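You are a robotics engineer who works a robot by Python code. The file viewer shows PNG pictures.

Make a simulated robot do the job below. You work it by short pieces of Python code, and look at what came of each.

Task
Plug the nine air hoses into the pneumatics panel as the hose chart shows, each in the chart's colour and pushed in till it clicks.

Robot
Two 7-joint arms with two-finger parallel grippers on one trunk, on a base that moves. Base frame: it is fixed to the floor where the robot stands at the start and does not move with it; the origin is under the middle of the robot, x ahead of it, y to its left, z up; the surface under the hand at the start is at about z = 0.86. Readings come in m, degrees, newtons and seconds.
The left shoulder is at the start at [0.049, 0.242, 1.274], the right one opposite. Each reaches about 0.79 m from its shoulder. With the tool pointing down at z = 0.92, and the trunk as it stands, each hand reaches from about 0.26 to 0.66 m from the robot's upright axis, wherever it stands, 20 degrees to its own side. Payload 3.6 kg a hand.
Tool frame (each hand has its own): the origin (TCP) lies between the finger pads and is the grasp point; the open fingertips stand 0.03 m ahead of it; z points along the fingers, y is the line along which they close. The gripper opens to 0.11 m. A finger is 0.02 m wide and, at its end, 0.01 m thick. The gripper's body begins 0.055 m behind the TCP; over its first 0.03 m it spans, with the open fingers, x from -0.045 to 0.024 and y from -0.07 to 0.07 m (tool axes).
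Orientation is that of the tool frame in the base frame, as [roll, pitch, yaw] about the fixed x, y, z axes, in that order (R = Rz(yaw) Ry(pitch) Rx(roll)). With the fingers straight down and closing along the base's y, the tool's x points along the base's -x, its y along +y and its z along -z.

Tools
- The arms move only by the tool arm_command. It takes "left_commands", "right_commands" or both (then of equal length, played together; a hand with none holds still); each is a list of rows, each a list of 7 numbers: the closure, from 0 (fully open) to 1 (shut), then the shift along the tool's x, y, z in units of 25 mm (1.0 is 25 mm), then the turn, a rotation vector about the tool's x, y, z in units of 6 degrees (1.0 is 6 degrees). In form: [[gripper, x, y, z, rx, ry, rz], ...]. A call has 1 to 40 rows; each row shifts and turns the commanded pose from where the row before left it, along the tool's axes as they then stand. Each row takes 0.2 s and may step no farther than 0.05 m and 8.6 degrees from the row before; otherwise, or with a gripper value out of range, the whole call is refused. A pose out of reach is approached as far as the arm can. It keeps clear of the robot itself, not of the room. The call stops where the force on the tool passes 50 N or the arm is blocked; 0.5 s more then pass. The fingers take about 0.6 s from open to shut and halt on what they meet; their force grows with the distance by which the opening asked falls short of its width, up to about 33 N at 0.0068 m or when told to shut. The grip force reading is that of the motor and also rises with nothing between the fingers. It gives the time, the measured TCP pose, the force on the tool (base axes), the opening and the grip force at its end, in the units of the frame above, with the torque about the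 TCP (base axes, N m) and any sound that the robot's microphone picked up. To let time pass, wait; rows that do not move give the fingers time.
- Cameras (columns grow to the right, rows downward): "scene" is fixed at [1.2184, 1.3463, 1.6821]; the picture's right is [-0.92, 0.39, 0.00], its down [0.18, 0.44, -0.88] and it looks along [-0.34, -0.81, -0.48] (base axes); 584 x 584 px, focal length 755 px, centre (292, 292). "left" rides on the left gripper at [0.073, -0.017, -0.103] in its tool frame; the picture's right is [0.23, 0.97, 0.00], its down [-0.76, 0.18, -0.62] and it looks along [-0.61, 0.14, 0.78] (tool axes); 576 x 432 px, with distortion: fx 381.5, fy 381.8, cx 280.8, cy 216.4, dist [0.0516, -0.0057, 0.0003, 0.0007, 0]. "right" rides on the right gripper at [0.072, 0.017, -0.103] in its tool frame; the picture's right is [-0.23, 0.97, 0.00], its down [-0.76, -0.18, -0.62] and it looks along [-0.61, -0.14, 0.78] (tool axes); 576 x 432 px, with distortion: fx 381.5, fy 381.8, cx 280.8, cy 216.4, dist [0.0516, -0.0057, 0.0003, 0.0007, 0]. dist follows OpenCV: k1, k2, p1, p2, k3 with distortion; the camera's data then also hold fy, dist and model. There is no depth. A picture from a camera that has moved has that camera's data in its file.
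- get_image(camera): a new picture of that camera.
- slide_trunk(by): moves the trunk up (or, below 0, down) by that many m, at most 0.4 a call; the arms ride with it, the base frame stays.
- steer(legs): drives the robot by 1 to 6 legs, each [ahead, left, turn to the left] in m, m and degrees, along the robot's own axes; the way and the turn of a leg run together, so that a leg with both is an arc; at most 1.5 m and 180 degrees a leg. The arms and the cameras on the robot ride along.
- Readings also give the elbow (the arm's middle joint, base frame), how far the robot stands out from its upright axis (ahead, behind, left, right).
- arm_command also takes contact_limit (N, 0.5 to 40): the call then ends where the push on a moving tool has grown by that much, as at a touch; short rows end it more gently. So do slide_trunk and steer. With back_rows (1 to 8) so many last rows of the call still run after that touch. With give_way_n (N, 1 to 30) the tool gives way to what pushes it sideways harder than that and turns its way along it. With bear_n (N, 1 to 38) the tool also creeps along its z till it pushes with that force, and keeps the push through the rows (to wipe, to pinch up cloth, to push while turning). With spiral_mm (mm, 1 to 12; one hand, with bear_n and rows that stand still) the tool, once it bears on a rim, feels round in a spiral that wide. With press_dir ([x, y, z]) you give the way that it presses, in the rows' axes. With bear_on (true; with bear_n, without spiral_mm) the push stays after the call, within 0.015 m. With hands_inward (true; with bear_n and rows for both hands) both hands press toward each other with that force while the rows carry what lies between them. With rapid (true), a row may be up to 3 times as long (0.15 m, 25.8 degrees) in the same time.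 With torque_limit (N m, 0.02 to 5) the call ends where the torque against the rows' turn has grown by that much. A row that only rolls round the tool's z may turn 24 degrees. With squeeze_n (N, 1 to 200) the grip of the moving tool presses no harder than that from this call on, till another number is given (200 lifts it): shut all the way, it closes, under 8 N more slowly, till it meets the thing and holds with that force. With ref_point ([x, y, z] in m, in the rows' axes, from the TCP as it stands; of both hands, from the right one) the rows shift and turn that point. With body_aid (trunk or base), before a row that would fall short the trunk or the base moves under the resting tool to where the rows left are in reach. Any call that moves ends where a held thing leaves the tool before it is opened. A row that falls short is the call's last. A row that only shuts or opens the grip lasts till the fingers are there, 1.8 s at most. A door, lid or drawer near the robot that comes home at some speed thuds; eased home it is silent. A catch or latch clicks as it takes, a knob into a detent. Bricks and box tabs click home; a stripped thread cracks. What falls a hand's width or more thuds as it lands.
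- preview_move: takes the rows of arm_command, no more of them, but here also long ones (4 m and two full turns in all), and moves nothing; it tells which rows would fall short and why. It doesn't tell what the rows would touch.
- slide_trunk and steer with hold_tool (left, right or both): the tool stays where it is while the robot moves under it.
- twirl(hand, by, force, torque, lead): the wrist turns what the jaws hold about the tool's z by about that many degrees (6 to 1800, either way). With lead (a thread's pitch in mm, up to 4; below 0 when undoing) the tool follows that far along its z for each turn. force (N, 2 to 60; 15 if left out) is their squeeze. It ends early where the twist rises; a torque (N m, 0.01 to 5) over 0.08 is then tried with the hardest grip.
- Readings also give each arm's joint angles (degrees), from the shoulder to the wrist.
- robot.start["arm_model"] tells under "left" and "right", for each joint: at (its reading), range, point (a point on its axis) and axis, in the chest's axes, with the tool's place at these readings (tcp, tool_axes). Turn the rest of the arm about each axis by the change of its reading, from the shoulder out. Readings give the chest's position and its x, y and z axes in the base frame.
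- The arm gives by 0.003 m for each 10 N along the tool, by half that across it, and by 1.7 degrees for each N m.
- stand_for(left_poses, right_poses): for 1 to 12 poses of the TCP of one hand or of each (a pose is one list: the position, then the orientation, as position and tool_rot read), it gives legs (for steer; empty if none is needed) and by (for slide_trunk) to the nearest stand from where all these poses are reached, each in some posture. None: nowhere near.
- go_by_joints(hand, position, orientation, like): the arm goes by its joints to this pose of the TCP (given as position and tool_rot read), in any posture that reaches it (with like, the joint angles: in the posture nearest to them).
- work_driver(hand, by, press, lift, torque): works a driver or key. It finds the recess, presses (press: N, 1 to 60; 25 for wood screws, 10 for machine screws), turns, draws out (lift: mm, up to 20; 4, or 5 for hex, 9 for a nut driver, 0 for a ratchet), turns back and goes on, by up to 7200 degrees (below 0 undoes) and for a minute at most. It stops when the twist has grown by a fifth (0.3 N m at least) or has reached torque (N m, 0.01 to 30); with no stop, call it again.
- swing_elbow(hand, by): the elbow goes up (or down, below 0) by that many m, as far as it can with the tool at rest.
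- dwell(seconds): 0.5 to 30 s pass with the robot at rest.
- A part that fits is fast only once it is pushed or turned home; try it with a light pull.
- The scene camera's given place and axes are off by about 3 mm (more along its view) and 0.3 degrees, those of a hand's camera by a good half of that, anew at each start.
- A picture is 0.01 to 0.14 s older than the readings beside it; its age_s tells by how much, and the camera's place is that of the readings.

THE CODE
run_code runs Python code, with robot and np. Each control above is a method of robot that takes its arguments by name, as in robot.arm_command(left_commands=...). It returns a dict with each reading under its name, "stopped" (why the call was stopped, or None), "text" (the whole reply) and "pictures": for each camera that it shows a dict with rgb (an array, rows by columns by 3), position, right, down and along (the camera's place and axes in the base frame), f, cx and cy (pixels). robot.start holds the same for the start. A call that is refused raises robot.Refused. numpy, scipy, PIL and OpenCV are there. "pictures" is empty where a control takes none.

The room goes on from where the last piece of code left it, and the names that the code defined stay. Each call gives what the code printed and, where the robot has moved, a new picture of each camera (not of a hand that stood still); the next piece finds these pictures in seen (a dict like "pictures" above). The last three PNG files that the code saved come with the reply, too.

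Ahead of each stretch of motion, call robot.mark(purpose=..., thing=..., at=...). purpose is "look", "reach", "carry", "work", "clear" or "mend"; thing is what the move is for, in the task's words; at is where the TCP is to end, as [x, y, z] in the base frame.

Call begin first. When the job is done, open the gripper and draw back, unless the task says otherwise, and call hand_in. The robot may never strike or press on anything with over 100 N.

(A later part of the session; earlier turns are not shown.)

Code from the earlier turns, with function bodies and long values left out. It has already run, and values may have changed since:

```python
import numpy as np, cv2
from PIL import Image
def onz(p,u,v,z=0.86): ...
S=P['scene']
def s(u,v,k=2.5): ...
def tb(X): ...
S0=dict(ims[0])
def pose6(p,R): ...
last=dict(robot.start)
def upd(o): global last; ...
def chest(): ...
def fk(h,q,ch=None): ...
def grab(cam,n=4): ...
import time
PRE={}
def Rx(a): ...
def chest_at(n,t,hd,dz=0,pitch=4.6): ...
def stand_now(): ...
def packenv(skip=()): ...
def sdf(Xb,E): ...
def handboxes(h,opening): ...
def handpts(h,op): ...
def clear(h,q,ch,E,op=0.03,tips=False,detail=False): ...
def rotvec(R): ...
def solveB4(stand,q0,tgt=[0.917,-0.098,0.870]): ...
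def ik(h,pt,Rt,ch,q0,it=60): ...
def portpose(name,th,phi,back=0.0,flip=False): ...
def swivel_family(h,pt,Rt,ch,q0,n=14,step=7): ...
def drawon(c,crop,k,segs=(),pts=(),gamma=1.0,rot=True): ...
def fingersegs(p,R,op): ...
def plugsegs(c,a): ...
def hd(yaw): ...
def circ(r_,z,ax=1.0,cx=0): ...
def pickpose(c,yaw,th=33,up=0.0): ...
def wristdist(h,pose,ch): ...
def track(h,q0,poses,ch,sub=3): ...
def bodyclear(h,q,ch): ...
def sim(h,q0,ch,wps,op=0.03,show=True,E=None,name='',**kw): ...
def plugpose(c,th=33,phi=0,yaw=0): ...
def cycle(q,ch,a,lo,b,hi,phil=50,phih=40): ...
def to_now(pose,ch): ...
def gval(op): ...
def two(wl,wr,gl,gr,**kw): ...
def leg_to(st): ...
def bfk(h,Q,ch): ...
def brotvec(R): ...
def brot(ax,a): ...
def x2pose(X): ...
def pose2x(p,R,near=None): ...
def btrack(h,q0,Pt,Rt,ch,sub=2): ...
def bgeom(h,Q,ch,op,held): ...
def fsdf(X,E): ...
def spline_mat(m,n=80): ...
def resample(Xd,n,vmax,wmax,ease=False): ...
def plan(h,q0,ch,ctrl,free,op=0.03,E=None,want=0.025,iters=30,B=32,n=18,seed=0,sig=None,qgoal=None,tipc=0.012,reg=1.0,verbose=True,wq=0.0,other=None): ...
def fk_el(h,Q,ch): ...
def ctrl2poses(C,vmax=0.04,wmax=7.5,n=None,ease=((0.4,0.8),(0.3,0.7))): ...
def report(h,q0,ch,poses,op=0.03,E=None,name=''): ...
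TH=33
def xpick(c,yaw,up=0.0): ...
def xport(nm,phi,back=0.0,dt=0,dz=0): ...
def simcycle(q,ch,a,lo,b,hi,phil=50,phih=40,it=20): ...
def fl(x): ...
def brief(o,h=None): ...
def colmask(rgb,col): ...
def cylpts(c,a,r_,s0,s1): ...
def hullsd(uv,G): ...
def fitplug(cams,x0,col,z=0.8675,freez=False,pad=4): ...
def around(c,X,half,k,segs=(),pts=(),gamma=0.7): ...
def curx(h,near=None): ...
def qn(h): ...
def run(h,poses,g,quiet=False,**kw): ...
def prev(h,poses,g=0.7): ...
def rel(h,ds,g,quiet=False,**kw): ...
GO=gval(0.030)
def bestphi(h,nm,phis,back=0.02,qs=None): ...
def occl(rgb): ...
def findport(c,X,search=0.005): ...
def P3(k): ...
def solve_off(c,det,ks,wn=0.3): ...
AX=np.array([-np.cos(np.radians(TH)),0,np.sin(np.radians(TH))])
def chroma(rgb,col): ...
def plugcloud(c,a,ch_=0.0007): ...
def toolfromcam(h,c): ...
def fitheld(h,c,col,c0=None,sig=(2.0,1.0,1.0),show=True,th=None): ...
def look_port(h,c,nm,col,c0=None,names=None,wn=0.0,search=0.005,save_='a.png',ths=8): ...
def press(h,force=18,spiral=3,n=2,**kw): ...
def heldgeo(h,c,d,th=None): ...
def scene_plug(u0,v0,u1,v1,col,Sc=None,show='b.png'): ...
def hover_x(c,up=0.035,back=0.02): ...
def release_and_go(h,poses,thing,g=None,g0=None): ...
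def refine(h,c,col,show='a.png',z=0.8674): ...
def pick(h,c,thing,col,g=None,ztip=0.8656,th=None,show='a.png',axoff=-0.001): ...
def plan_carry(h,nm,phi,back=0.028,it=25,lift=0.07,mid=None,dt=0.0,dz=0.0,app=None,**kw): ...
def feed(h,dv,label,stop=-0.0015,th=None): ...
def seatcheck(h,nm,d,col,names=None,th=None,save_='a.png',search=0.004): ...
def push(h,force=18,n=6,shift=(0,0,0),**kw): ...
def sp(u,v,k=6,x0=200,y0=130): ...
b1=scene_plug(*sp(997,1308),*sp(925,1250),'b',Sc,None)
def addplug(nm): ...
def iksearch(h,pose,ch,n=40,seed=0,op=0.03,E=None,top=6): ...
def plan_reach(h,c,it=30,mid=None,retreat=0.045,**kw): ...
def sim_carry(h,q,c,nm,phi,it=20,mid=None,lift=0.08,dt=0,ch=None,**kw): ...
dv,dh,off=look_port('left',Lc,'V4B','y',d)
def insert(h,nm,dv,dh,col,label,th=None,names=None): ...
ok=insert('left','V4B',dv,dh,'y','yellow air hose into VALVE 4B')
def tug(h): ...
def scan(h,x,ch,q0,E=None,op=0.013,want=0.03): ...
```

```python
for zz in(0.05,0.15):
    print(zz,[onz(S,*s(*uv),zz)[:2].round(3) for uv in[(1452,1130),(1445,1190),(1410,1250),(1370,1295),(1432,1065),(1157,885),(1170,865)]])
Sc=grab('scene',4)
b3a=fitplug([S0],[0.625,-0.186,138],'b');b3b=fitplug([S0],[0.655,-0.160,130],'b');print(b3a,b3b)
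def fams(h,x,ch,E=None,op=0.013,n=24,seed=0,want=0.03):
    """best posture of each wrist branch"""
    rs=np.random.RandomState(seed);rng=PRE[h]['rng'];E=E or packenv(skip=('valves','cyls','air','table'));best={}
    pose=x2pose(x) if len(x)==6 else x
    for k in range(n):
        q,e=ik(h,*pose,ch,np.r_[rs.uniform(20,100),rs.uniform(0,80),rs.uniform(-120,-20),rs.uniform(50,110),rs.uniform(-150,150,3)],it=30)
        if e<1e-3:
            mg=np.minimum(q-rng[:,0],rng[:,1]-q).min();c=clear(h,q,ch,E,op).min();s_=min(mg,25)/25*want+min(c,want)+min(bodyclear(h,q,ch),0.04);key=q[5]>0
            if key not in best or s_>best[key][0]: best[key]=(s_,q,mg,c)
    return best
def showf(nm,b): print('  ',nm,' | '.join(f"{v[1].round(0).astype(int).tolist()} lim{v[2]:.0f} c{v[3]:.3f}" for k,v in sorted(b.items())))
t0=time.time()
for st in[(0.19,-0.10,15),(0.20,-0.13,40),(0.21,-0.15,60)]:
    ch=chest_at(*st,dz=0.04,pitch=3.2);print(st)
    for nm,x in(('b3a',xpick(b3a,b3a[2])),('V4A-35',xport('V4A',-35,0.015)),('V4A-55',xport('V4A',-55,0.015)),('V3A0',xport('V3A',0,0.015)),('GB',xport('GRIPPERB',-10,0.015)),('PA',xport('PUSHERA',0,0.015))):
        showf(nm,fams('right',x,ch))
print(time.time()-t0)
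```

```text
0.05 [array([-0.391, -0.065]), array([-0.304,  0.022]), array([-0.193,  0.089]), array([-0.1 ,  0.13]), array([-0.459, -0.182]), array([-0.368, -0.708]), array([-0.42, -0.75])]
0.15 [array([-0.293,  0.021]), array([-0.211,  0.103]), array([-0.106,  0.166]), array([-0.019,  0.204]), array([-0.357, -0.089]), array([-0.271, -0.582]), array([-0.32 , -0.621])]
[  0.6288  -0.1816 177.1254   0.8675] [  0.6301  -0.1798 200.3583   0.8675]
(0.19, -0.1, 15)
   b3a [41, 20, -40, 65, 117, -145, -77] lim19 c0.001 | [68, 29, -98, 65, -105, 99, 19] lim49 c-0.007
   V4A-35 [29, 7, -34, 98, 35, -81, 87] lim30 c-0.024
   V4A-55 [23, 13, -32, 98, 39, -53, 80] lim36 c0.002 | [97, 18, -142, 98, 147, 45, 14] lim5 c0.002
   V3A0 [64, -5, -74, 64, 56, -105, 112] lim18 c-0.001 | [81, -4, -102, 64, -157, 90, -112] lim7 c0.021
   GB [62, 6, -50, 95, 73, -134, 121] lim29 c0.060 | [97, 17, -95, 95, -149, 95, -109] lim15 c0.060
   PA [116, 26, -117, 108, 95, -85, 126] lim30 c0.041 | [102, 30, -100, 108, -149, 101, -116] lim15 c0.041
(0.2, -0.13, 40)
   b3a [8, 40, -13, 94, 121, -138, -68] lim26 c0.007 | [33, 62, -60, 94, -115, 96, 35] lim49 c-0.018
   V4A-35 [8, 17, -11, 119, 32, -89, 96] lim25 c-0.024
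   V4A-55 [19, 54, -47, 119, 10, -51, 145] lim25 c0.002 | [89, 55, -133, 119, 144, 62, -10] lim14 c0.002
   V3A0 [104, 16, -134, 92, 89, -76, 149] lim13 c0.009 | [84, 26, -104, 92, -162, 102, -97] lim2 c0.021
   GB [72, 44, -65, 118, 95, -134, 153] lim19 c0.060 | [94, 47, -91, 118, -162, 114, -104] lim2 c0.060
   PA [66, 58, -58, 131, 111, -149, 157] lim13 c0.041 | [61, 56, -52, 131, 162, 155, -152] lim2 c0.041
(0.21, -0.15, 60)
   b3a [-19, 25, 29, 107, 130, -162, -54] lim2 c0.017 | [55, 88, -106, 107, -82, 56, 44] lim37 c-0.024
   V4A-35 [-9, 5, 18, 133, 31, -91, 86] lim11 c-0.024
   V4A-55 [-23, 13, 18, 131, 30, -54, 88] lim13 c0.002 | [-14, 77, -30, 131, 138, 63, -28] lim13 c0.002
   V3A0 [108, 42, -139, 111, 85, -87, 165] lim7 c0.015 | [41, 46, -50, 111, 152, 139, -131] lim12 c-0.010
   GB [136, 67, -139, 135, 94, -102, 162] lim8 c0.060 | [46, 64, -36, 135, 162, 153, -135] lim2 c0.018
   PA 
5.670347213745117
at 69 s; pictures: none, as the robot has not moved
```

```python
def jointline(h,qa,qb,ch,op=0.03,E=None,name='joint line'):
    Q=qa+(qb-qa)*np.linspace(0,1,25)[:,None];E=E or packenv();cl=[clear(h,q,ch,E,op,tips=True,detail=True) for q in Q];i=int(np.argmin([c[0] for c in cl]))
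    Pp=bfk(h,Q,ch)[0];u=Pp[-1]-Pp[0];s_=np.clip((Pp-Pp[0])@u/(u@u),0,1);dev=np.linalg.norm(Pp-Pp[0]-s_[:,None]*u,axis=1).max()
    print(name,'clear',cl[i],i,'body',round(min(bodyclear(h,q,ch) for q in Q),3),'dev',round(dev,3),'sink',round(min(Pp[0,2],Pp[-1,2])-Pp[:,2].min(),3),'dq',(qb-qa).round(0))
    return cl[i][0],dev
def plan_to(h,e,mid,retreat=0.045,it=25,q0=None,app=None,ch=None,op=0.03,name='to',**kw):
    q0=qn(h) if q0 is None else q0;ch=ch or chest();p,R=fk(h,q0,ch)[:2];x=pose2x(p,R,near=kw.pop('near',0));r1=x.copy();r1[:3]+=-tb(R[:,2])*retreat
    pts=([r1] if retreat else [])+list(mid)+([np.array(e)+app] if app is not None else [])+[e];k0=1 if retreat else 0
    C=plan(h,q0,ch,pts,list(range(k0,k0+len(mid))),iters=it,op=op,**kw);poses=ctrl2poses(C);q=report(h,q0,ch,poses,op=op,name=name);return poses,q
Sc=grab('scene',4);b1=fitplug([Sc],b1[:3],'b');print(b1)
hv=hover_x(b1,up=0.045,back=0.012)
qh,e=ik('left',*x2pose(hv),chest(),[72,45,-113,115,-139,108,-2]);print(qh.round(0),e,clear('left',qh,chest(),packenv(),detail=True))
for xm in([0.68,0.36,1.03,20,TH,20],[0.66,0.45,1.0,30,TH,5],[0.66,0.30,1.0,10,TH,30],[0.68,0.25,1.0,0,TH,40]):
    poses,q=plan_to('left',xm,[(curx('left')+xm)/2+[-0.02,0,0.03,0,0,0]],it=8)
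    jointline('left',q,qh,chest())
sim_carry('left',qh,b1,'V3A',15,mid=[[0.6,0.33,1.0,70,TH,5],[0.70,0.2,1.02,20,TH,15]])
```

```text
[  0.5014   0.3816 115.8186   0.8675]
[  75.   44. -112.  115. -136.  113.   -2.] 3.0061888590393604e-06 (0.0155, 'chart', 'arm3')
to: n=12 err=0.0000 clear=(0.0049, 'plV3B', 'finger')@0 body=0.146 lim=6(j4) step=9 q6min=45 q=[ 67.  75. -88. 138.  56. -90. 150.] el=[0.51 0.66 1.27]
joint line clear (-0.0186, 'chart', 'arm0') 14 body 0.071 dev 0.246 sink 0.001 dq [   8.  -31.  -24.  -23. -191.  203. -152.]
to: n=14 err=0.0000 clear=(0.0041, 'plV3B', 'finger')@0 body=0.156 lim=8(j4) step=7 q6min=45 q=[  62.   79.  -87.  136.   65. -104.  153.] el=[0.49 0.67 1.27]
joint line clear (-0.0069, 'chart', 'arm0') 15 body 0.074 dev 0.249 sink 0.002 dq [  14.  -35.  -25.  -22. -201.  217. -156.]
to: n=11 err=0.0000 clear=(0.0062, 'plV3B', 'finger')@0 body=0.134 lim=7(j4) step=8 q6min=45 q=[ 53.  71. -84. 137.  35. -75. 147.] el=[0.51 0.65 1.23]
joint line clear (-0.0241, 'chart', 'arm0') 13 body 0.057 dev 0.226 sink 0.002 dq [  22.  -27.  -28.  -22. -171.  188. -149.]
to: n=10 err=0.0000 clear=(0.0076, 'plV3B', 'finger')@0 body=0.162 lim=16(j4) step=9 q6min=41 q=[ 51.  68. -81. 128.  27. -52. 136.] el=[0.51 0.64 1.22]
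joint line clear (-0.0106, 'chart', 'arm0') 13 body 0.064 dev 0.204 sink 0.002 dq [  24.  -25.  -31.  -14. -163.  164. -138.]
then V3A: n=20 err=0.0000 clear=(0.0144, 'chart', 'camera')@17 body=0.141 lim=12(j5) step=10 q6min=65 q=[  92.   20. -117.   87. -149.   65.  -81.] el=[0.61 0.38 1.3 ]
at 69 s; pictures: none, as the robot has not moved
```

```python
import inspect
def plan(h,q0,ch,ctrl,free,op=0.03,E=None,want=0.025,iters=30,B=32,n=18,seed=0,sig=None,qgoal=None,tipc=0.012,reg=1.0,verbose=False,wq=1.0,elgoal=None,wel=30,sing=0.004,zmin=None):
    E=E or packenv();rng=PRE[h]['rng'];ctrl=np.array(ctrl,float)
    x0=pose2x(*fk(h,q0,ch)[:2],near=ctrl[0][3]);C0=np.vstack([x0,ctrl]);Sm=spline_mat(len(C0),60);idx=[i+1 for i in free]
    sc=np.array([0.03,0.03,0.03,15,10,15.]) if sig is None else np.array(sig,float)
    rs=np.random.RandomState(seed);D=len(idx)*6
    def ev(V):
        C=np.tile(C0,(len(V),1,1));C[:,idx]+=V.reshape(len(V),-1,6)*sc
        Xd=Sm@C;cs=resample(Xd,n,0.04,7.5);tot=cs[:,-1]
        X=np.stack([np.stack([np.interp(np.linspace(0,tot[b],n+1)[1:],cs[b],Xd[b,:,k]) for k in range(6)],1) for b in range(len(V))])
        Pt,Rt=x2pose(X);Q=btrack(h,q0,Pt,Rt,ch)
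        G,rr,p,R=bgeom(h,Q.reshape(-1,7),ch,op,None)
        cl=(fsdf(G,E).reshape(len(V),n,-1)-rr).min(2)
        tc=fsdf(p+R[:,:,2]*0.03,E).reshape(len(V),n)-0.012
        Gc=(G-ch[0])@ch[1];bc=(np.sqrt(Gc[...,0]**2+Gc[...,1]**2+(Gc[...,2]-np.clip(Gc[...,2],-0.25,-0.03))**2)-0.175-rr)[:,:-3].min(1).reshape(len(V),n)
        err=np.linalg.norm(p.reshape(len(V),n,3)-Pt,axis=2)
        mg=np.minimum(Q-rng[:,0],rng[:,1]-Q);st=np.abs(np.diff(np.concatenate([np.tile(q0,(len(V),1,1)),Q],1),axis=1))/(tot/n)[:,None,None]
        cost=tot+reg*0.15*(V**2).sum(1)+(np.maximum(want-cl,0)**2).sum(1)*2e4+(np.maximum(tipc-tc,0)**2).sum(1)*1e4+(np.maximum(0.05-bc,0)**2).sum(1)*3e3+np.maximum(err-0.004,0).sum(1)*300
        cost+=(np.maximum(np.array([15,10,15,10,18,15,18])-mg,0)**2).sum((1,2))*0.015+(np.maximum(st-11,0)**2).sum((1,2))*0.03+(np.maximum(25-mg[:,-1],0)**2).sum(1)*0.01+(np.maximum(20-np.abs(Q[:,:,5]),0)**2).sum(1)*sing
        if qgoal is not None: cost+=wq*np.linalg.norm((Q[:,-1]-qgoal)[:,4:],axis=1)/10
        if elgoal is not None: cost+=wel*np.linalg.norm(fk_el(h,Q[:,-1],ch)-elgoal,axis=1)
        if zmin is not None: cost+=(np.maximum(zmin-X[:,2:-3,2],0)**2).sum(1)*1e4
        return cost,C
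    mu=np.zeros(D);Cv=np.eye(D);bestc,bestC=[x[0] for x in ev(mu[None])]
    for it in range(iters if D else 0):
        V=mu+rs.randn(B,D)@np.linalg.cholesky(Cv).T;V[0]=mu;c,C=ev(V);o=np.argsort(c)[:B//4]
        if c[o[0]]<bestc: bestc,bestC=c[o[0]],C[o[0]]
        w=np.log(len(o)+.5)-np.log(np.arange(1,len(o)+1));w/=w.sum();Y=V[o]-mu;mu=mu+w@Y;Cv=0.8*Cv+0.2*(Y.T*w)@Y+1e-6*np.eye(D)
    plan.cost=bestc;plan.C=bestC
    return bestC
t0=time.time();res=[]
for mids in ([[0.70,0.3,1.0,-10,40,35],[0.68,0.55,0.98,-20,45,10],[0.64,0.6,0.98,50,35,-10],[0.54,0.45,0.97,100,33,0]],
             [[0.70,0.25,1.0,0,40,45],[0.66,0.45,0.95,0,25,10],[0.62,0.52,0.95,50,10,10],[0.54,0.45,0.97,100,25,0]],
             [[0.71,0.2,0.98,0,25,60],[0.68,0.40,0.95,10,0,30],[0.60,0.48,0.95,60,0,10],[0.54,0.43,0.97,100,25,0]]):
    poses,q=plan_to('left',hv,mids,app=[0,0.01,0.03,0,0,0],it=40,qgoal=qh,n=30,sig=[0.04,0.04,0.03,25,20,25],reg=0.3,sing=0.0,B=40,zmin=0.93)
    res.append((plan.cost,poses,plan.C));print(plan.cost,time.time()-t0);print(plan.C.round(2))
```

```text
to: n=42 err=0.2700 clear=(-0.0523, 'air', 'arm3')@40 body=0.159 lim=2(j3) step=59 q6min=35 q=[  68.   19. -145.   27.  146.  -83.  169.] el=[0.58 0.4  1.17]
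178.99303087381392 13.400748252868652
[[  0.76   0.02   0.94  -0.11  33.84  47.7 ]
 [  0.73   0.04   0.97  -0.11  33.84  47.7 ]
 [  0.74   0.27   1.03  13.3   46.3   68.69]
 [  0.73   0.57   0.91 -55.31  61.99 -40.63]
 [  0.61   0.61   0.96  87.71  -9.62 -23.3 ]
 [  0.54   0.53   0.91  88.54  20.42 -15.33]
 [  0.51   0.38   0.94 115.82  33.     0.  ]
 [  0.51   0.37   0.91 115.82  33.     0.  ]]
to: n=41 err=0.2717 clear=(-0.0529, 'air', 'arm3')@39 body=0.136 lim=2(j3) step=58 q6min=39 q=[  68.   19. -145.   26.  147.  -83.  168.] el=[0.58 0.4  1.16]
179.3844156588852 26.357157707214355
[[  0.76   0.02   0.94  -0.11  33.84  47.7 ]
 [  0.73   0.04   0.97  -0.11  33.84  47.7 ]
 [  0.74   0.25   1.05 -17.34  68.2   54.95]
 [  0.68   0.39   0.94 -54.82  45.21 -38.97]
 [  0.63   0.56   0.94  89.35  -1.8  -22.35]
 [  0.58   0.57   0.92  83.32   9.65 -11.12]
 [  0.51   0.38   0.94 115.82  33.     0.  ]
 [  0.51   0.37   0.91 115.82  33.     0.  ]]
to: n=41 err=0.2714 clear=(0.0037, 'plV3B', 'finger')@0 body=0.147 lim=2(j1) step=54 q6min=30 q=[-64. 137.   1.  90. 131. -56. 170.] el=[0.59 0.54 1.38]
184.27262935543837 38.32248592376709
[[  0.76   0.02   0.94  -0.11  33.84  47.7 ]
 [  0.73   0.04   0.97  -0.11  33.84  47.7 ]
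 [  0.7    0.25   1.04   1.76  36.27  68.22]
 [  0.7    0.31   0.96 -14.34  51.44  45.31]
 [  0.62   0.49   0.95  13.21   6.82 -69.35]
 [  0.57   0.69   0.92  86.33 -10.41 -15.34]
 [  0.51   0.38   0.94 115.82  33.     0.  ]
 [  0.51   0.37   0.91 115.82  33.     0.  ]]
at 69 s; pictures: none, as the robot has not moved
```

```python
def jl(h,qa,qb,ch,E,op=0.03):
    Q=qa+(qb-qa)*np.linspace(0,1,25)[:,None];G,rr,p,R=bgeom(h,Q,ch,op,None)
    cl=np.minimum((fsdf(G,E).reshape(25,-1)-rr).min(1),fsdf(p+R[:,:,2]*0.03,E)-0.025)
    u=p[-1]-p[0];s_=np.clip((p-p[0])@u/(u@u),0,1)
    return cl,np.linalg.norm(p-p[0]-s_[:,None]*u,axis=1).max(),min(p[0,2],p[-1,2])-p[:,2].min()
E=packenv();x0=curx('left');rs=np.random.RandomState(1);out=[]
hv2=hv+[0,0.03,0.03,0,0,0]
tg=[]
for hvx in (hv,hv2):
    fam=swivel_family('left',*x2pose(hvx),chest(),qh,n=3,step=8);tg+=[(hvx,q) for q in fam if abs(q[4])<150 and q[2]>-135]
for k in range(250):
    xm=np.array([rs.uniform(0.6,0.72),rs.uniform(0.35,0.7),rs.uniform(0.94,1.08),rs.uniform(-40,50),rs.uniform(15,50),rs.uniform(-20,50)])
    poses=ctrl2poses(np.array([x0,x0+[-0.025,0.028,0.025,0,0,0],[0.70,0.25,1.0,0,33,40],xm]))
    Q=btrack('left',qn('left'),np.array([p for p,R in poses])[None],np.array([R for p,R in poses])[None],chest())[0];q=Q[-1]
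    mg=np.minimum(Q-PRE['left']['rng'][:,0],PRE['left']['rng'][:,1]-Q).min()
    if mg<6: continue
    for hvx,qb in tg:
        cl,dev,sk=jl('left',q,qb,chest(),E)
        out.append((len(poses)+np.abs(qb-q).max()/12+max(0,0.04-cl[:21].min())*600+max(0,dev-0.17)*300,xm,q,qb,cl[:21].min(),dev,len(poses),hvx))
out.sort(key=lambda x:x[0])
for o_ in out[:8]: print(round(o_[0],1),o_[1].round(2),o_[2].round(0),o_[3].round(0),round(o_[4],3),round(o_[5],3),o_[6],o_[7].round(2))
```

```text
24.4 [ 0.7   0.45  1.01 -9.45 34.41 48.21] [  65.   99. -102.  112.   -1.   17.  123.] [  90.   47. -126.  122. -126.  103.    2.] 0.045 0.077 14 [  0.51   0.4    0.94 115.82  33.     0.  ]
24.6 [  0.65   0.48   1.08 -24.88  49.05  33.72] [ 65. 116. -98. 126. -11.  15. 116.] [  90.   47. -126.  122. -126.  103.    2.] 0.051 0.071 15 [  0.51   0.4    0.94 115.82  33.     0.  ]
24.7 [ 0.7   0.45  1.01 -9.45 34.41 48.21] [  65.   99. -102.  112.   -1.   17.  123.] [  87.   49. -122.  122. -129.  107.    0.] 0.049 0.074 14 [  0.51   0.4    0.94 115.82  33.     0.  ]
24.8 [  0.65   0.48   1.08 -24.88  49.05  33.72] [ 65. 116. -98. 126. -11.  15. 116.] [  87.   49. -122.  122. -129.  107.    0.] 0.056 0.068 15 [  0.51   0.4    0.94 115.82  33.     0.  ]
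25.0 [ 0.7   0.45  1.01 -9.45 34.41 48.21] [  65.   99. -102.  112.   -1.   17.  123.] [  83.   50. -118.  122. -132.  111.   -2.] 0.05 0.072 14 [  0.51   0.4    0.94 115.82  33.     0.  ]
25.1 [  0.65   0.48   1.08 -24.88  49.05  33.72] [ 65. 116. -98. 126. -11.  15. 116.] [  83.   50. -118.  122. -132.  111.   -2.] 0.059 0.066 15 [  0.51   0.4    0.94 115.82  33.     0.  ]
25.2 [ 0.7   0.45  1.01 -9.45 34.41 48.21] [  65.   99. -102.  112.   -1.   17.  123.] [  80.   51. -113.  122. -136.  115.   -4.] 0.05 0.07 14 [  0.51   0.4    0.94 115.82  33.     0.  ]
25.4 [  0.65   0.48   1.08 -24.88  49.05  33.72] [ 65. 116. -98. 126. -11.  15. 116.] [  80.   51. -113.  122. -136.  115.   -4.] 0.061 0.064 15 [  0.51   0.4    0.94 115.82  33.     0.  ]
at 69 s; pictures: none, as the robot has not moved
```

```python
xm=np.array([0.69,0.46,1.02,-12,36,46])
x0=curx('left');poses=ctrl2poses(np.array([x0,x0+[-0.022,0.022,0.028,0,0,0],[0.71,0.13,1.0,0,33,46],[0.70,0.28,1.01,-3,33,46],xm]))
q=report('left',qn('left'),chest(),poses,op=0.026)
qb=tg[-3][1];hvx=tg[-3][0];print(qb.round(0),hvx)
cl,dev,sk=jl('left',q,qb,chest(),E);print(cl.round(3),dev,sk)
if prev('left',poses) and dev<0.12:
    robot.mark(purpose='clear',thing='yellow air hose in VALVE 4B',at=fl(poses[-1][0]))
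    upd(robot.arm_command(left_commands=[[gval(0.024),0,0,0,0,0,0]]))
    o=run('left',poses,[gval(0.024)]*4+[GO]*(len(poses)-4))
    for hvx_,qb_ in tg:
        cl,dev,sk=jl('left',qn('left'),qb_,chest(),E);print(hvx_[:3].round(2),qb_.round(0),cl[:22].min().round(3),cl.min().round(3),round(dev,3),round(sk,3))
```

```text
: n=14 err=0.0004 clear=(0.0082, 'plV3B', 'finger')@0 body=0.160 lim=21(j4) step=13 q6min=3 q=[ 59. 101. -96. 113.  -1.  18. 120.] el=[0.4  0.73 1.33]
[  83.   50. -118.  122. -132.  111.   -2.] [  0.5066   0.4008   0.9424 115.8186  33.       0.    ]
[0.058 0.072 0.089 0.102 0.103 0.111 0.111 0.093 0.081 0.07  0.061 0.056 0.056 0.06  0.067 0.058 0.053 0.053 0.053 0.055 0.056 0.047 0.038 0.029
 0.02 ] 0.06757824555269092 0.0026875177628886693
left x [  0.687    0.4631   1.0212 -12.0407  35.4287  46.1013] F [-0.3  0.6  0.1] op 0.0306 grip 0.0 q [51.7, 101.6, -91.0, 112.8, 4.2, 19.0, 115.1]
t 73.9 stopped: None stand [  0.168   0.223 -23.7  ] chest z 1.3191
[0.51 0.37 0.91] [  65.   46. -100.  115. -147.  124.  -10.] 0.032 0.014 0.062 0.001
[0.51 0.37 0.91] [  68.   45. -104.  115. -143.  121.   -7.] 0.032 0.014 0.062 0.001
[0.51 0.37 0.91] [  72.   45. -108.  115. -139.  117.   -5.] 0.033 0.014 0.063 0.001
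[0.51 0.37 0.91] [  75.   44. -112.  115. -136.  113.   -2.] 0.033 0.014 0.064 0.001
[0.51 0.37 0.91] [  78.   43. -116.  115. -132.  109.    0.] 0.033 0.014 0.066 0.001
[0.51 0.37 0.91] [  82.   42. -120.  115. -128.  105.    2.] 0.033 0.014 0.068 0.001
[0.51 0.37 0.91] [  85.   40. -124.  115. -125.  101.    5.] 0.033 0.014 0.071 0.001
[0.51 0.4  0.94] [  69.   53. -101.  122. -146.  126.  -12.] 0.05 0.02 0.064 0.003
[0.51 0.4  0.94] [  72.   52. -105.  122. -143.  123.   -9.] 0.049 0.02 0.066 0.003
[0.51 0.4  0.94] [  76.   52. -109.  122. -139.  119.   -7.] 0.048 0.02 0.068 0.003
[0.51 0.4  0.94] [  80.   51. -113.  122. -136.  115.   -4.] 0.047 0.02 0.071 0.003
[0.51 0.4  0.94] [  83.   50. -118.  122. -132.  111.   -2.] 0.045 0.02 0.074 0.003
[0.51 0.4  0.94] [  87.   49. -122.  122. -129.  107.    0.] 0.042 0.02 0.077 0.003
[0.51 0.4  0.94] [  90.   47. -126.  122. -126.  103.    2.] 0.037 0.02 0.081 0.003
at 74 s; pictures: scene, left
```

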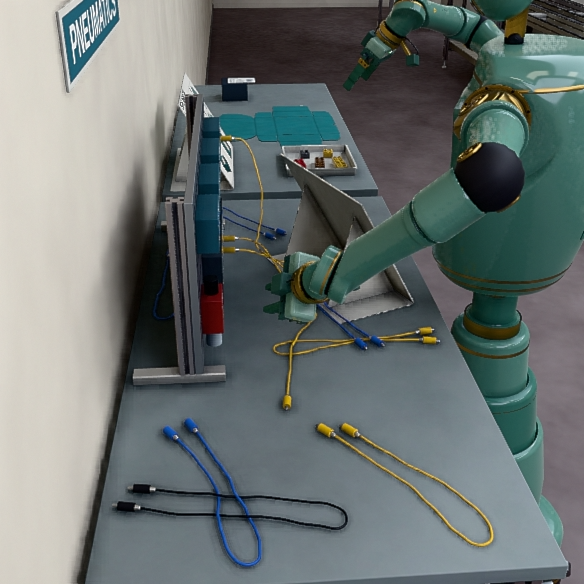

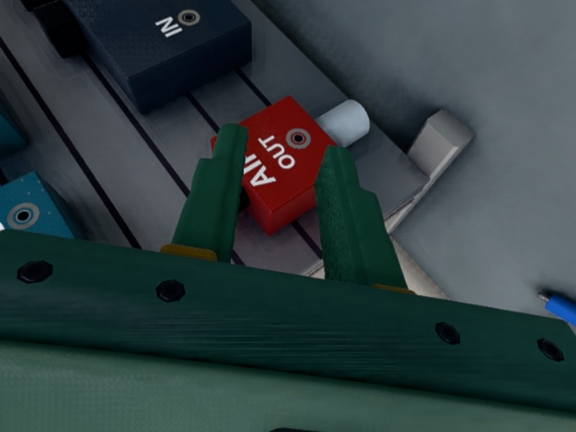

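```python
Lc=grab('left',3)
for k in('OUT','IN','GATEA'):
    r_=findport(Lc,P3(k));print(k,r_)
hv=np.array([b1[0]+0.006,b1[1]+0.004,0.905,b1[2],TH,0])
qh,e=ik('left',*x2pose(hv),chest(),[78,43,-116,115,-132,109,0]);cl,dev,sk=jl('left',qn('left'),qh,chest(),E);print(qh.round(0),cl.round(3),dev)
def gojoints(h,x,q,thing,purpose='reach'):
    p,R=x2pose(x);ps=pose6(p,R);robot.mark(purpose=purpose,thing=thing,at=ps[:3])
    o=upd(robot.go_by_joints(hand=h,position=ps[:3],orientation=ps[3:],like=fl(q)));brief(o,h);return o
o=gojoints('left',hv,qh,'blue air hose')
c=refine('left',b1,'b')
```

```text
OUT (array([295.5966, 136.0489]), np.float64(1.3264077543522013), np.float64(0.42401960784313725), array([-0.0016,  0.0012]))
IN (array([188.4409,  16.9929]), np.float64(5.699877125652661), np.float64(1.0), array([-0.0009,  0.0006]))
GATEA (array([ 78.2994, 300.9421]), np.float64(0.03647609042727708), np.float64(0.9595588235294118), array([-0.0014, -0.0024]))
[  77.   45. -117.  114. -133.  107.   -1.] [0.062 0.076 0.092 0.106 0.106 0.113 0.11  0.092 0.079 0.073 0.065 0.059 0.058 0.061 0.065 0.058 0.051 0.044 0.037 0.032 0.027 0.023 0.021 0.02
 0.02 ] 0.07222423669884485
left x [  0.5084   0.3852   0.9058 115.7     32.8     -0.    ] F [-0.2  0.5 -0.3] op 0.0306 grip 0.1 q [77.5, 44.9, -117.4, 114.8, -133.3, 107.2, -0.3]
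t 77.0 stopped: None stand [  0.168   0.223 -23.7  ] chest z 1.3172
plug [  0.4974   0.3819 114.5429   0.8674] was [  0.5014   0.3816 115.8186   0.8675]
at 77 s; pictures: scene, left, a.png
```

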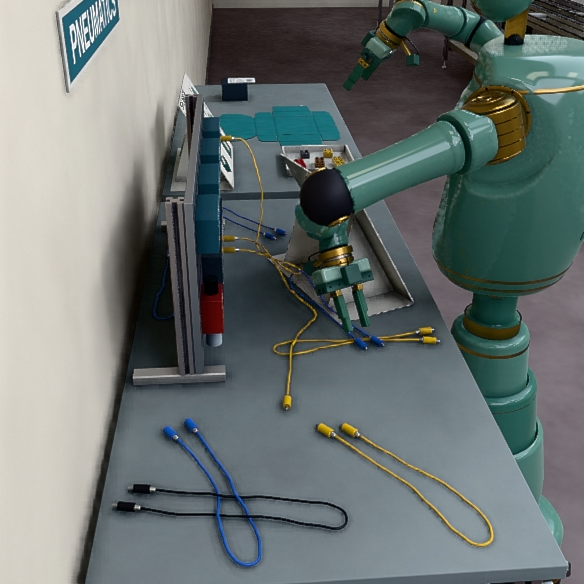

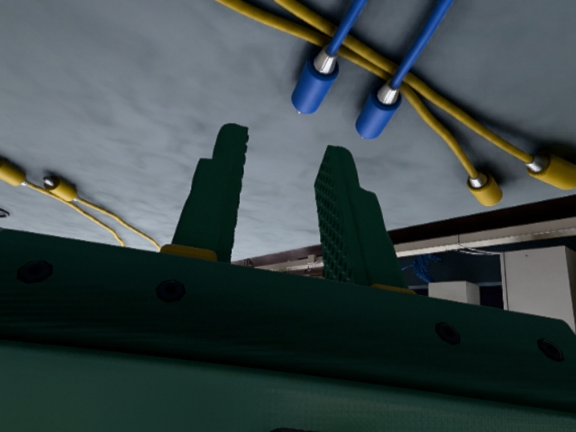

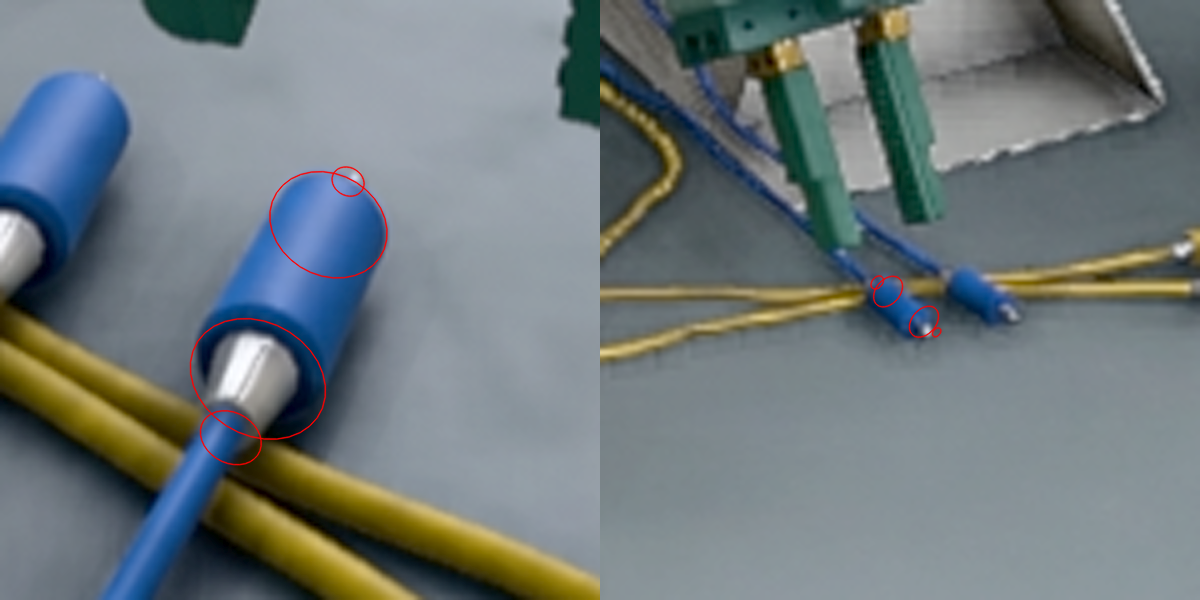

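```python
d=pick('left',c,'blue air hose','b',g=gval(0.025))
for phi in(10,18,25):
    poses=plan_carry('left','V3A',phi,lift=0.035,dt=0.012,dz=0.008,app=[0,0.04,0.02],mid=[[0.6,0.38,0.97,80,TH,5],[0.70,0.25,1.02,25,TH,phi]],near=100,want=0.03)
    q=track('left',qn('left'),poses+[x2pose(xport('V3A',phi,0.02)),x2pose(xport('V3A',phi))],chest())[0]
    print(phi,[(x.round(0),clear('left',x,chest(),packenv(skip=('valves',)),0.013,detail=True)) for x in q[-2:]])
```

```text
left x [  0.4976   0.3796   0.8654 114.8     33.4     -0.    ] F [ 0.2 -0.3  6.2] op 0.0126 grip 32.8 q [71.9, 40.8, -117.9, 109.4, -135.0, 103.6, 1.5]
t 78.5 stopped: None stand [  0.168   0.223 -23.7  ] chest z 1.3172
held [-1.32  0.33  0.5   0.63] 0.5170390989038766
V3A: n=20 err=0.0000 clear=(0.0168, 'chart', 'camera')@19 body=0.139 lim=17(j5) step=9 q6min=70 q=[  98.   17. -123.   93. -146.   70.  -79.] el=[0.61 0.37 1.33]
[[  0.497   0.381   0.865 114.796  33.452   0.035]
 [  0.498   0.38    0.9   114.8    33.4    -0.   ]
 [  0.626   0.392   0.938  87.512  37.673  -5.576]
 [  0.756   0.241   0.975  29.812  29.422   5.683]
 [  0.734   0.133   1.013   0.     33.     10.   ]
 [  0.734   0.093   0.993   0.     33.     10.   ]]
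10 [(array([  96.,   15., -123.,   88., -145.,   68.,  -80.]), (0.0233, 'chart', 'camera')), (array([  95.,   15., -122.,   83., -142.,   66.,  -83.]), (0.0338, 'cyls', 'motor'))]
V3A: n=20 err=0.0000 clear=(0.02, 'chart', 'camera')@19 body=0.139 lim=11(j5) step=8 q6min=64 q=[  96.   22. -122.   97. -152.   64.  -70.] el=[0.62 0.4  1.32]
[[  0.497   0.381   0.865 114.796  33.452   0.035]
 [  0.498   0.38    0.9   114.8    33.4    -0.   ]
 [  0.626   0.396   0.93   89.395  42.06    0.047]
 [  0.752   0.232   0.983  27.037  21.371   8.165]
 [  0.734   0.133   1.013   0.     33.     18.   ]
 [  0.734   0.093   0.993   0.     33.     18.   ]]
18 [(array([  95.,   20., -122.,   92., -151.,   63.,  -71.]), (0.0265, 'chart', 'camera')), (array([  94.,   20., -121.,   88., -148.,   60.,  -74.]), (0.0343, 'cyls', 'motor'))]
V3A: n=21 err=0.0000 clear=(0.0235, 'chart', 'camera')@20 body=0.139 lim=5(j5) step=8 q6min=61 q=[  93.   27. -120.   99. -159.   61.  -64.] el=[0.62 0.42 1.3 ]
[[  0.497   0.381   0.865 114.796  33.452   0.035]
 [  0.498   0.38    0.9   114.8    33.4    -0.   ]
 [  0.632   0.399   0.934  89.022  42.031   0.717]
 [  0.749   0.214   0.998  20.141  14.783  11.079]
 [  0.734   0.133   1.013   0.     33.     25.   ]
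 [  0.734   0.093   0.993   0.     33.     25.   ]]
25 [(array([  92.,   25., -119.,   95., -158.,   59.,  -64.]), (0.0299, 'chart', 'camera')), (array([  92.,   24., -119.,   91., -155.,   55.,  -67.]), (0.0356, 'cyls', 'motor'))]
at 79 s; pictures: scene, left, a.png
```

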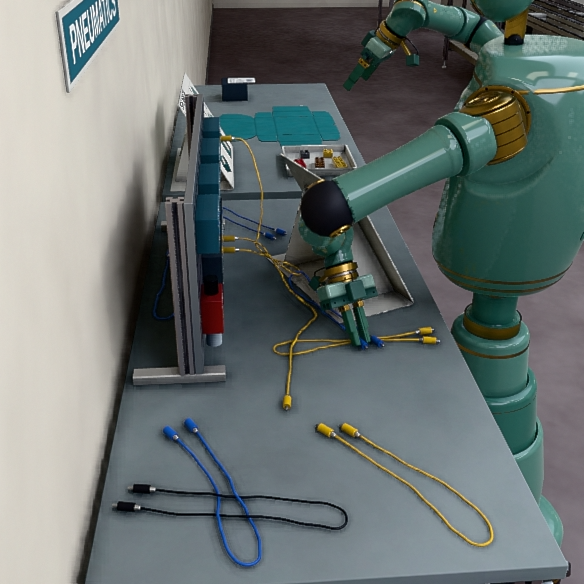

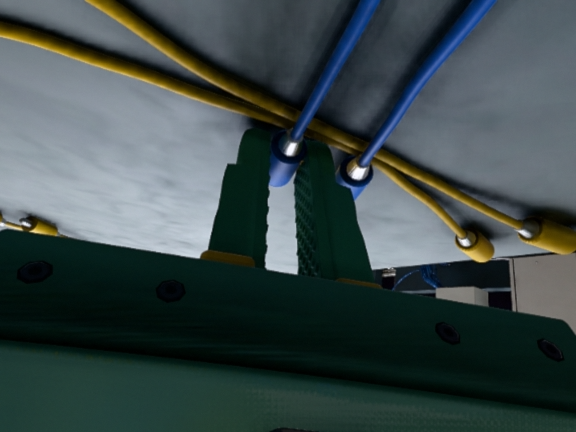

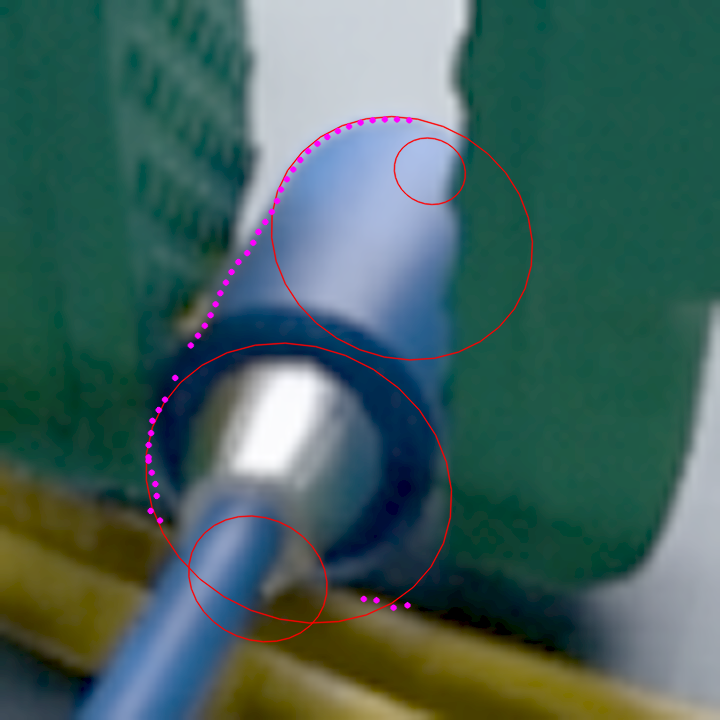

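```python
def plan(h,q0,ch,ctrl,free,op=0.03,E=None,want=0.025,iters=30,B=32,n=18,seed=0,sig=None,qgoal=None,tipc=0.012,reg=1.0,verbose=False,wq=1.0,elgoal=None,wel=30,sing=0.004,zmin=None,nmax=None):
    E=E or packenv();rng=PRE[h]['rng'];ctrl=np.array(ctrl,float)
    x0=pose2x(*fk(h,q0,ch)[:2],near=ctrl[0][3]);C0=np.vstack([x0,ctrl]);Sm=spline_mat(len(C0),60);idx=[i+1 for i in free]
    sc=np.array([0.03,0.03,0.03,15,10,15.]) if sig is None else np.array(sig,float)
    rs=np.random.RandomState(seed);D=len(idx)*6
    def ev(V):
        C=np.tile(C0,(len(V),1,1));C[:,idx]+=V.reshape(len(V),-1,6)*sc
        Xd=Sm@C;cs=resample(Xd,n,0.04,7.5);tot=cs[:,-1]
        X=np.stack([np.stack([np.interp(np.linspace(0,tot[b],n+1)[1:],cs[b],Xd[b,:,k]) for k in range(6)],1) for b in range(len(V))])
        Pt,Rt=x2pose(X);Q=btrack(h,q0,Pt,Rt,ch)
        G,rr,p,R=bgeom(h,Q.reshape(-1,7),ch,op,None)
        cl=(fsdf(G,E).reshape(len(V),n,-1)-rr).min(2)
        tip=p+R[:,:,2]*0.03;tc=fsdf(tip,E).reshape(len(V),n)-0.014
        if op<0.02: tc=np.minimum(tc,fsdf(tip+R@AX*0.023,E).reshape(len(V),n)-0.003)
        Gc=(G-ch[0])@ch[1];bc=(np.sqrt(Gc[...,0]**2+Gc[...,1]**2+(Gc[...,2]-np.clip(Gc[...,2],-0.25,-0.03))**2)-0.175-rr)[:,:-3].min(1).reshape(len(V),n)
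        err=np.linalg.norm(p.reshape(len(V),n,3)-Pt,axis=2)
        mg=np.minimum(Q-rng[:,0],rng[:,1]-Q);st=np.abs(np.diff(np.concatenate([np.tile(q0,(len(V),1,1)),Q],1),axis=1))/(tot/n)[:,None,None]
        cost=tot+reg*0.15*(V**2).sum(1)+(np.maximum(want-cl,0)**2).sum(1)*2e4+(np.maximum(tipc+0.003-tc,0)**2).sum(1)*4e4+(np.maximum(0.05-bc,0)**2).sum(1)*3e3+np.maximum(err-0.004,0).sum(1)*300
        cost+=(np.maximum(np.array([15,10,15,10,18,15,18])-mg,0)**2).sum((1,2))*0.015+(np.maximum(st-11,0)**2).sum((1,2))*0.03+(np.maximum(25-mg[:,-1],0)**2).sum(1)*0.01+(np.maximum(20-np.abs(Q[:,:,5]),0)**2).sum(1)*sing
        if qgoal is not None: cost+=wq*np.linalg.norm((Q[:,-1]-qgoal)[:,4:],axis=1)/10
        if elgoal is not None: cost+=wel*np.linalg.norm(fk_el(h,Q[:,-1],ch)-elgoal,axis=1)
        if zmin is not None: cost+=(np.maximum(zmin-X[:,3:-3,2],0)**2).sum(1)*1e4
        if nmax is not None: cost+=(np.maximum(X[:,3:-3,0]-nmax,0)**2).sum(1)*1e4
        return cost,C
    mu=np.zeros(D);Cv=np.eye(D);bestc,bestC=[x[0] for x in ev(mu[None])]
    for it in range(iters if D else 0):
        V=mu+rs.randn(B,D)@np.linalg.cholesky(Cv).T;V[0]=mu;c,C=ev(V);o=np.argsort(c)[:B//4]
        if c[o[0]]<bestc: bestc,bestC=c[o[0]],C[o[0]]
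        w=np.log(len(o)+.5)-np.log(np.arange(1,len(o)+1));w/=w.sum();Y=V[o]-mu;mu=mu+w@Y;Cv=0.8*Cv+0.2*(Y.T*w)@Y+1e-6*np.eye(D)
    plan.cost=bestc;plan.C=bestC
    return bestC
def trace(poses,step=3): print(np.array([pose2x(*p) for p in poses[::step]+poses[-1:]]).round(3))
poses=plan_carry('left','V3A',17,back=0.026,lift=0.04,dt=0.03,dz=0.0,app=[0,0.04,0.012],mid=[[0.6,0.39,0.96,85,TH,0],[0.73,0.26,1.0,25,TH,10]],near=100,want=0.028)
trace(poses)
if prev('left',poses,1):
    robot.mark(purpose='carry',thing='blue air hose to VALVE 3A',at=fl(poses[-1][0]))
    o=run('left',poses,1)
    Lc=grab('left',3);dv,dh,off=look_port('left',Lc,'V3A','b',[0.5,0.8,0,-2])
    Sc=grab('scene',3);Image.fromarray(drawon(Sc,(200,130,460,430),4.5,gamma=0.75,rot=False)).save('b.png')
```

```text
V3A: n=20 err=0.0000 clear=(0.0265, 'chart', 'arm3')@1 body=0.138 lim=10(j5) step=8 q6min=64 q=[  96.   24. -123.   98. -154.   64.  -70.] el=[0.62 0.41 1.31]
[[  0.497   0.381   0.865 114.796  33.452   0.035]
 [  0.498   0.38    0.905 114.8    33.4    -0.   ]
 [  0.624   0.401   0.922  89.136  40.252   0.545]
 [  0.713   0.235   1.003  28.77   19.426   5.283]
 [  0.736   0.151   0.997   0.     33.     17.   ]
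 [  0.736   0.111   0.985   0.     33.     17.   ]]
[[  0.5     0.381   0.879 114.237  33.574   0.037]
 [  0.573   0.379   0.92   96.435  35.56    0.647]
 [  0.631   0.353   0.942  76.117  33.655   1.782]
 [  0.67    0.308   0.965  56.286  29.51    3.543]
 [  0.698   0.255   0.984  36.464  26.477   6.451]
 [  0.721   0.197   0.995  16.414  27.861  11.364]
 [  0.736   0.121   0.988   0.291  32.867  16.883]
 [  0.736   0.111   0.985  -0.     33.     17.   ]]
left x [ 0.7338  0.112   0.9852 -0.2121 33.2458 17.1036] F [-0.6  0.2 -0.2] op 0.0125 grip 33.2 q [95.1, 24.9, -122.6, 98.7, -155.2, 64.9, -70.0]
t 82.9 stopped: None stand [  0.168   0.223 -23.7  ] chest z 1.3209
{'V1A': (19.3, 0.99, [-0.9, -1.0]), 'V1B': (14.1, 1.0, [-0.9, -1.0]), 'V2B': (12.8, 1.0, [-0.9, -0.9]), 'V3A': (21.2, 0.96, [-0.7, -0.8]), 'V4A': (20.3, 1.0, [-0.7, -0.8])}
off [ 0.1917 -0.801  -0.9818] res 0.2 held [ 1.67  1.04 -0.29 -1.61] 0.8 axis [ 0.9997 -0.0085 -0.0208] nose->port mm [ 18.37 -32.12  -0.98]
at 83 s; pictures: scene, left, a.png, b.png
```

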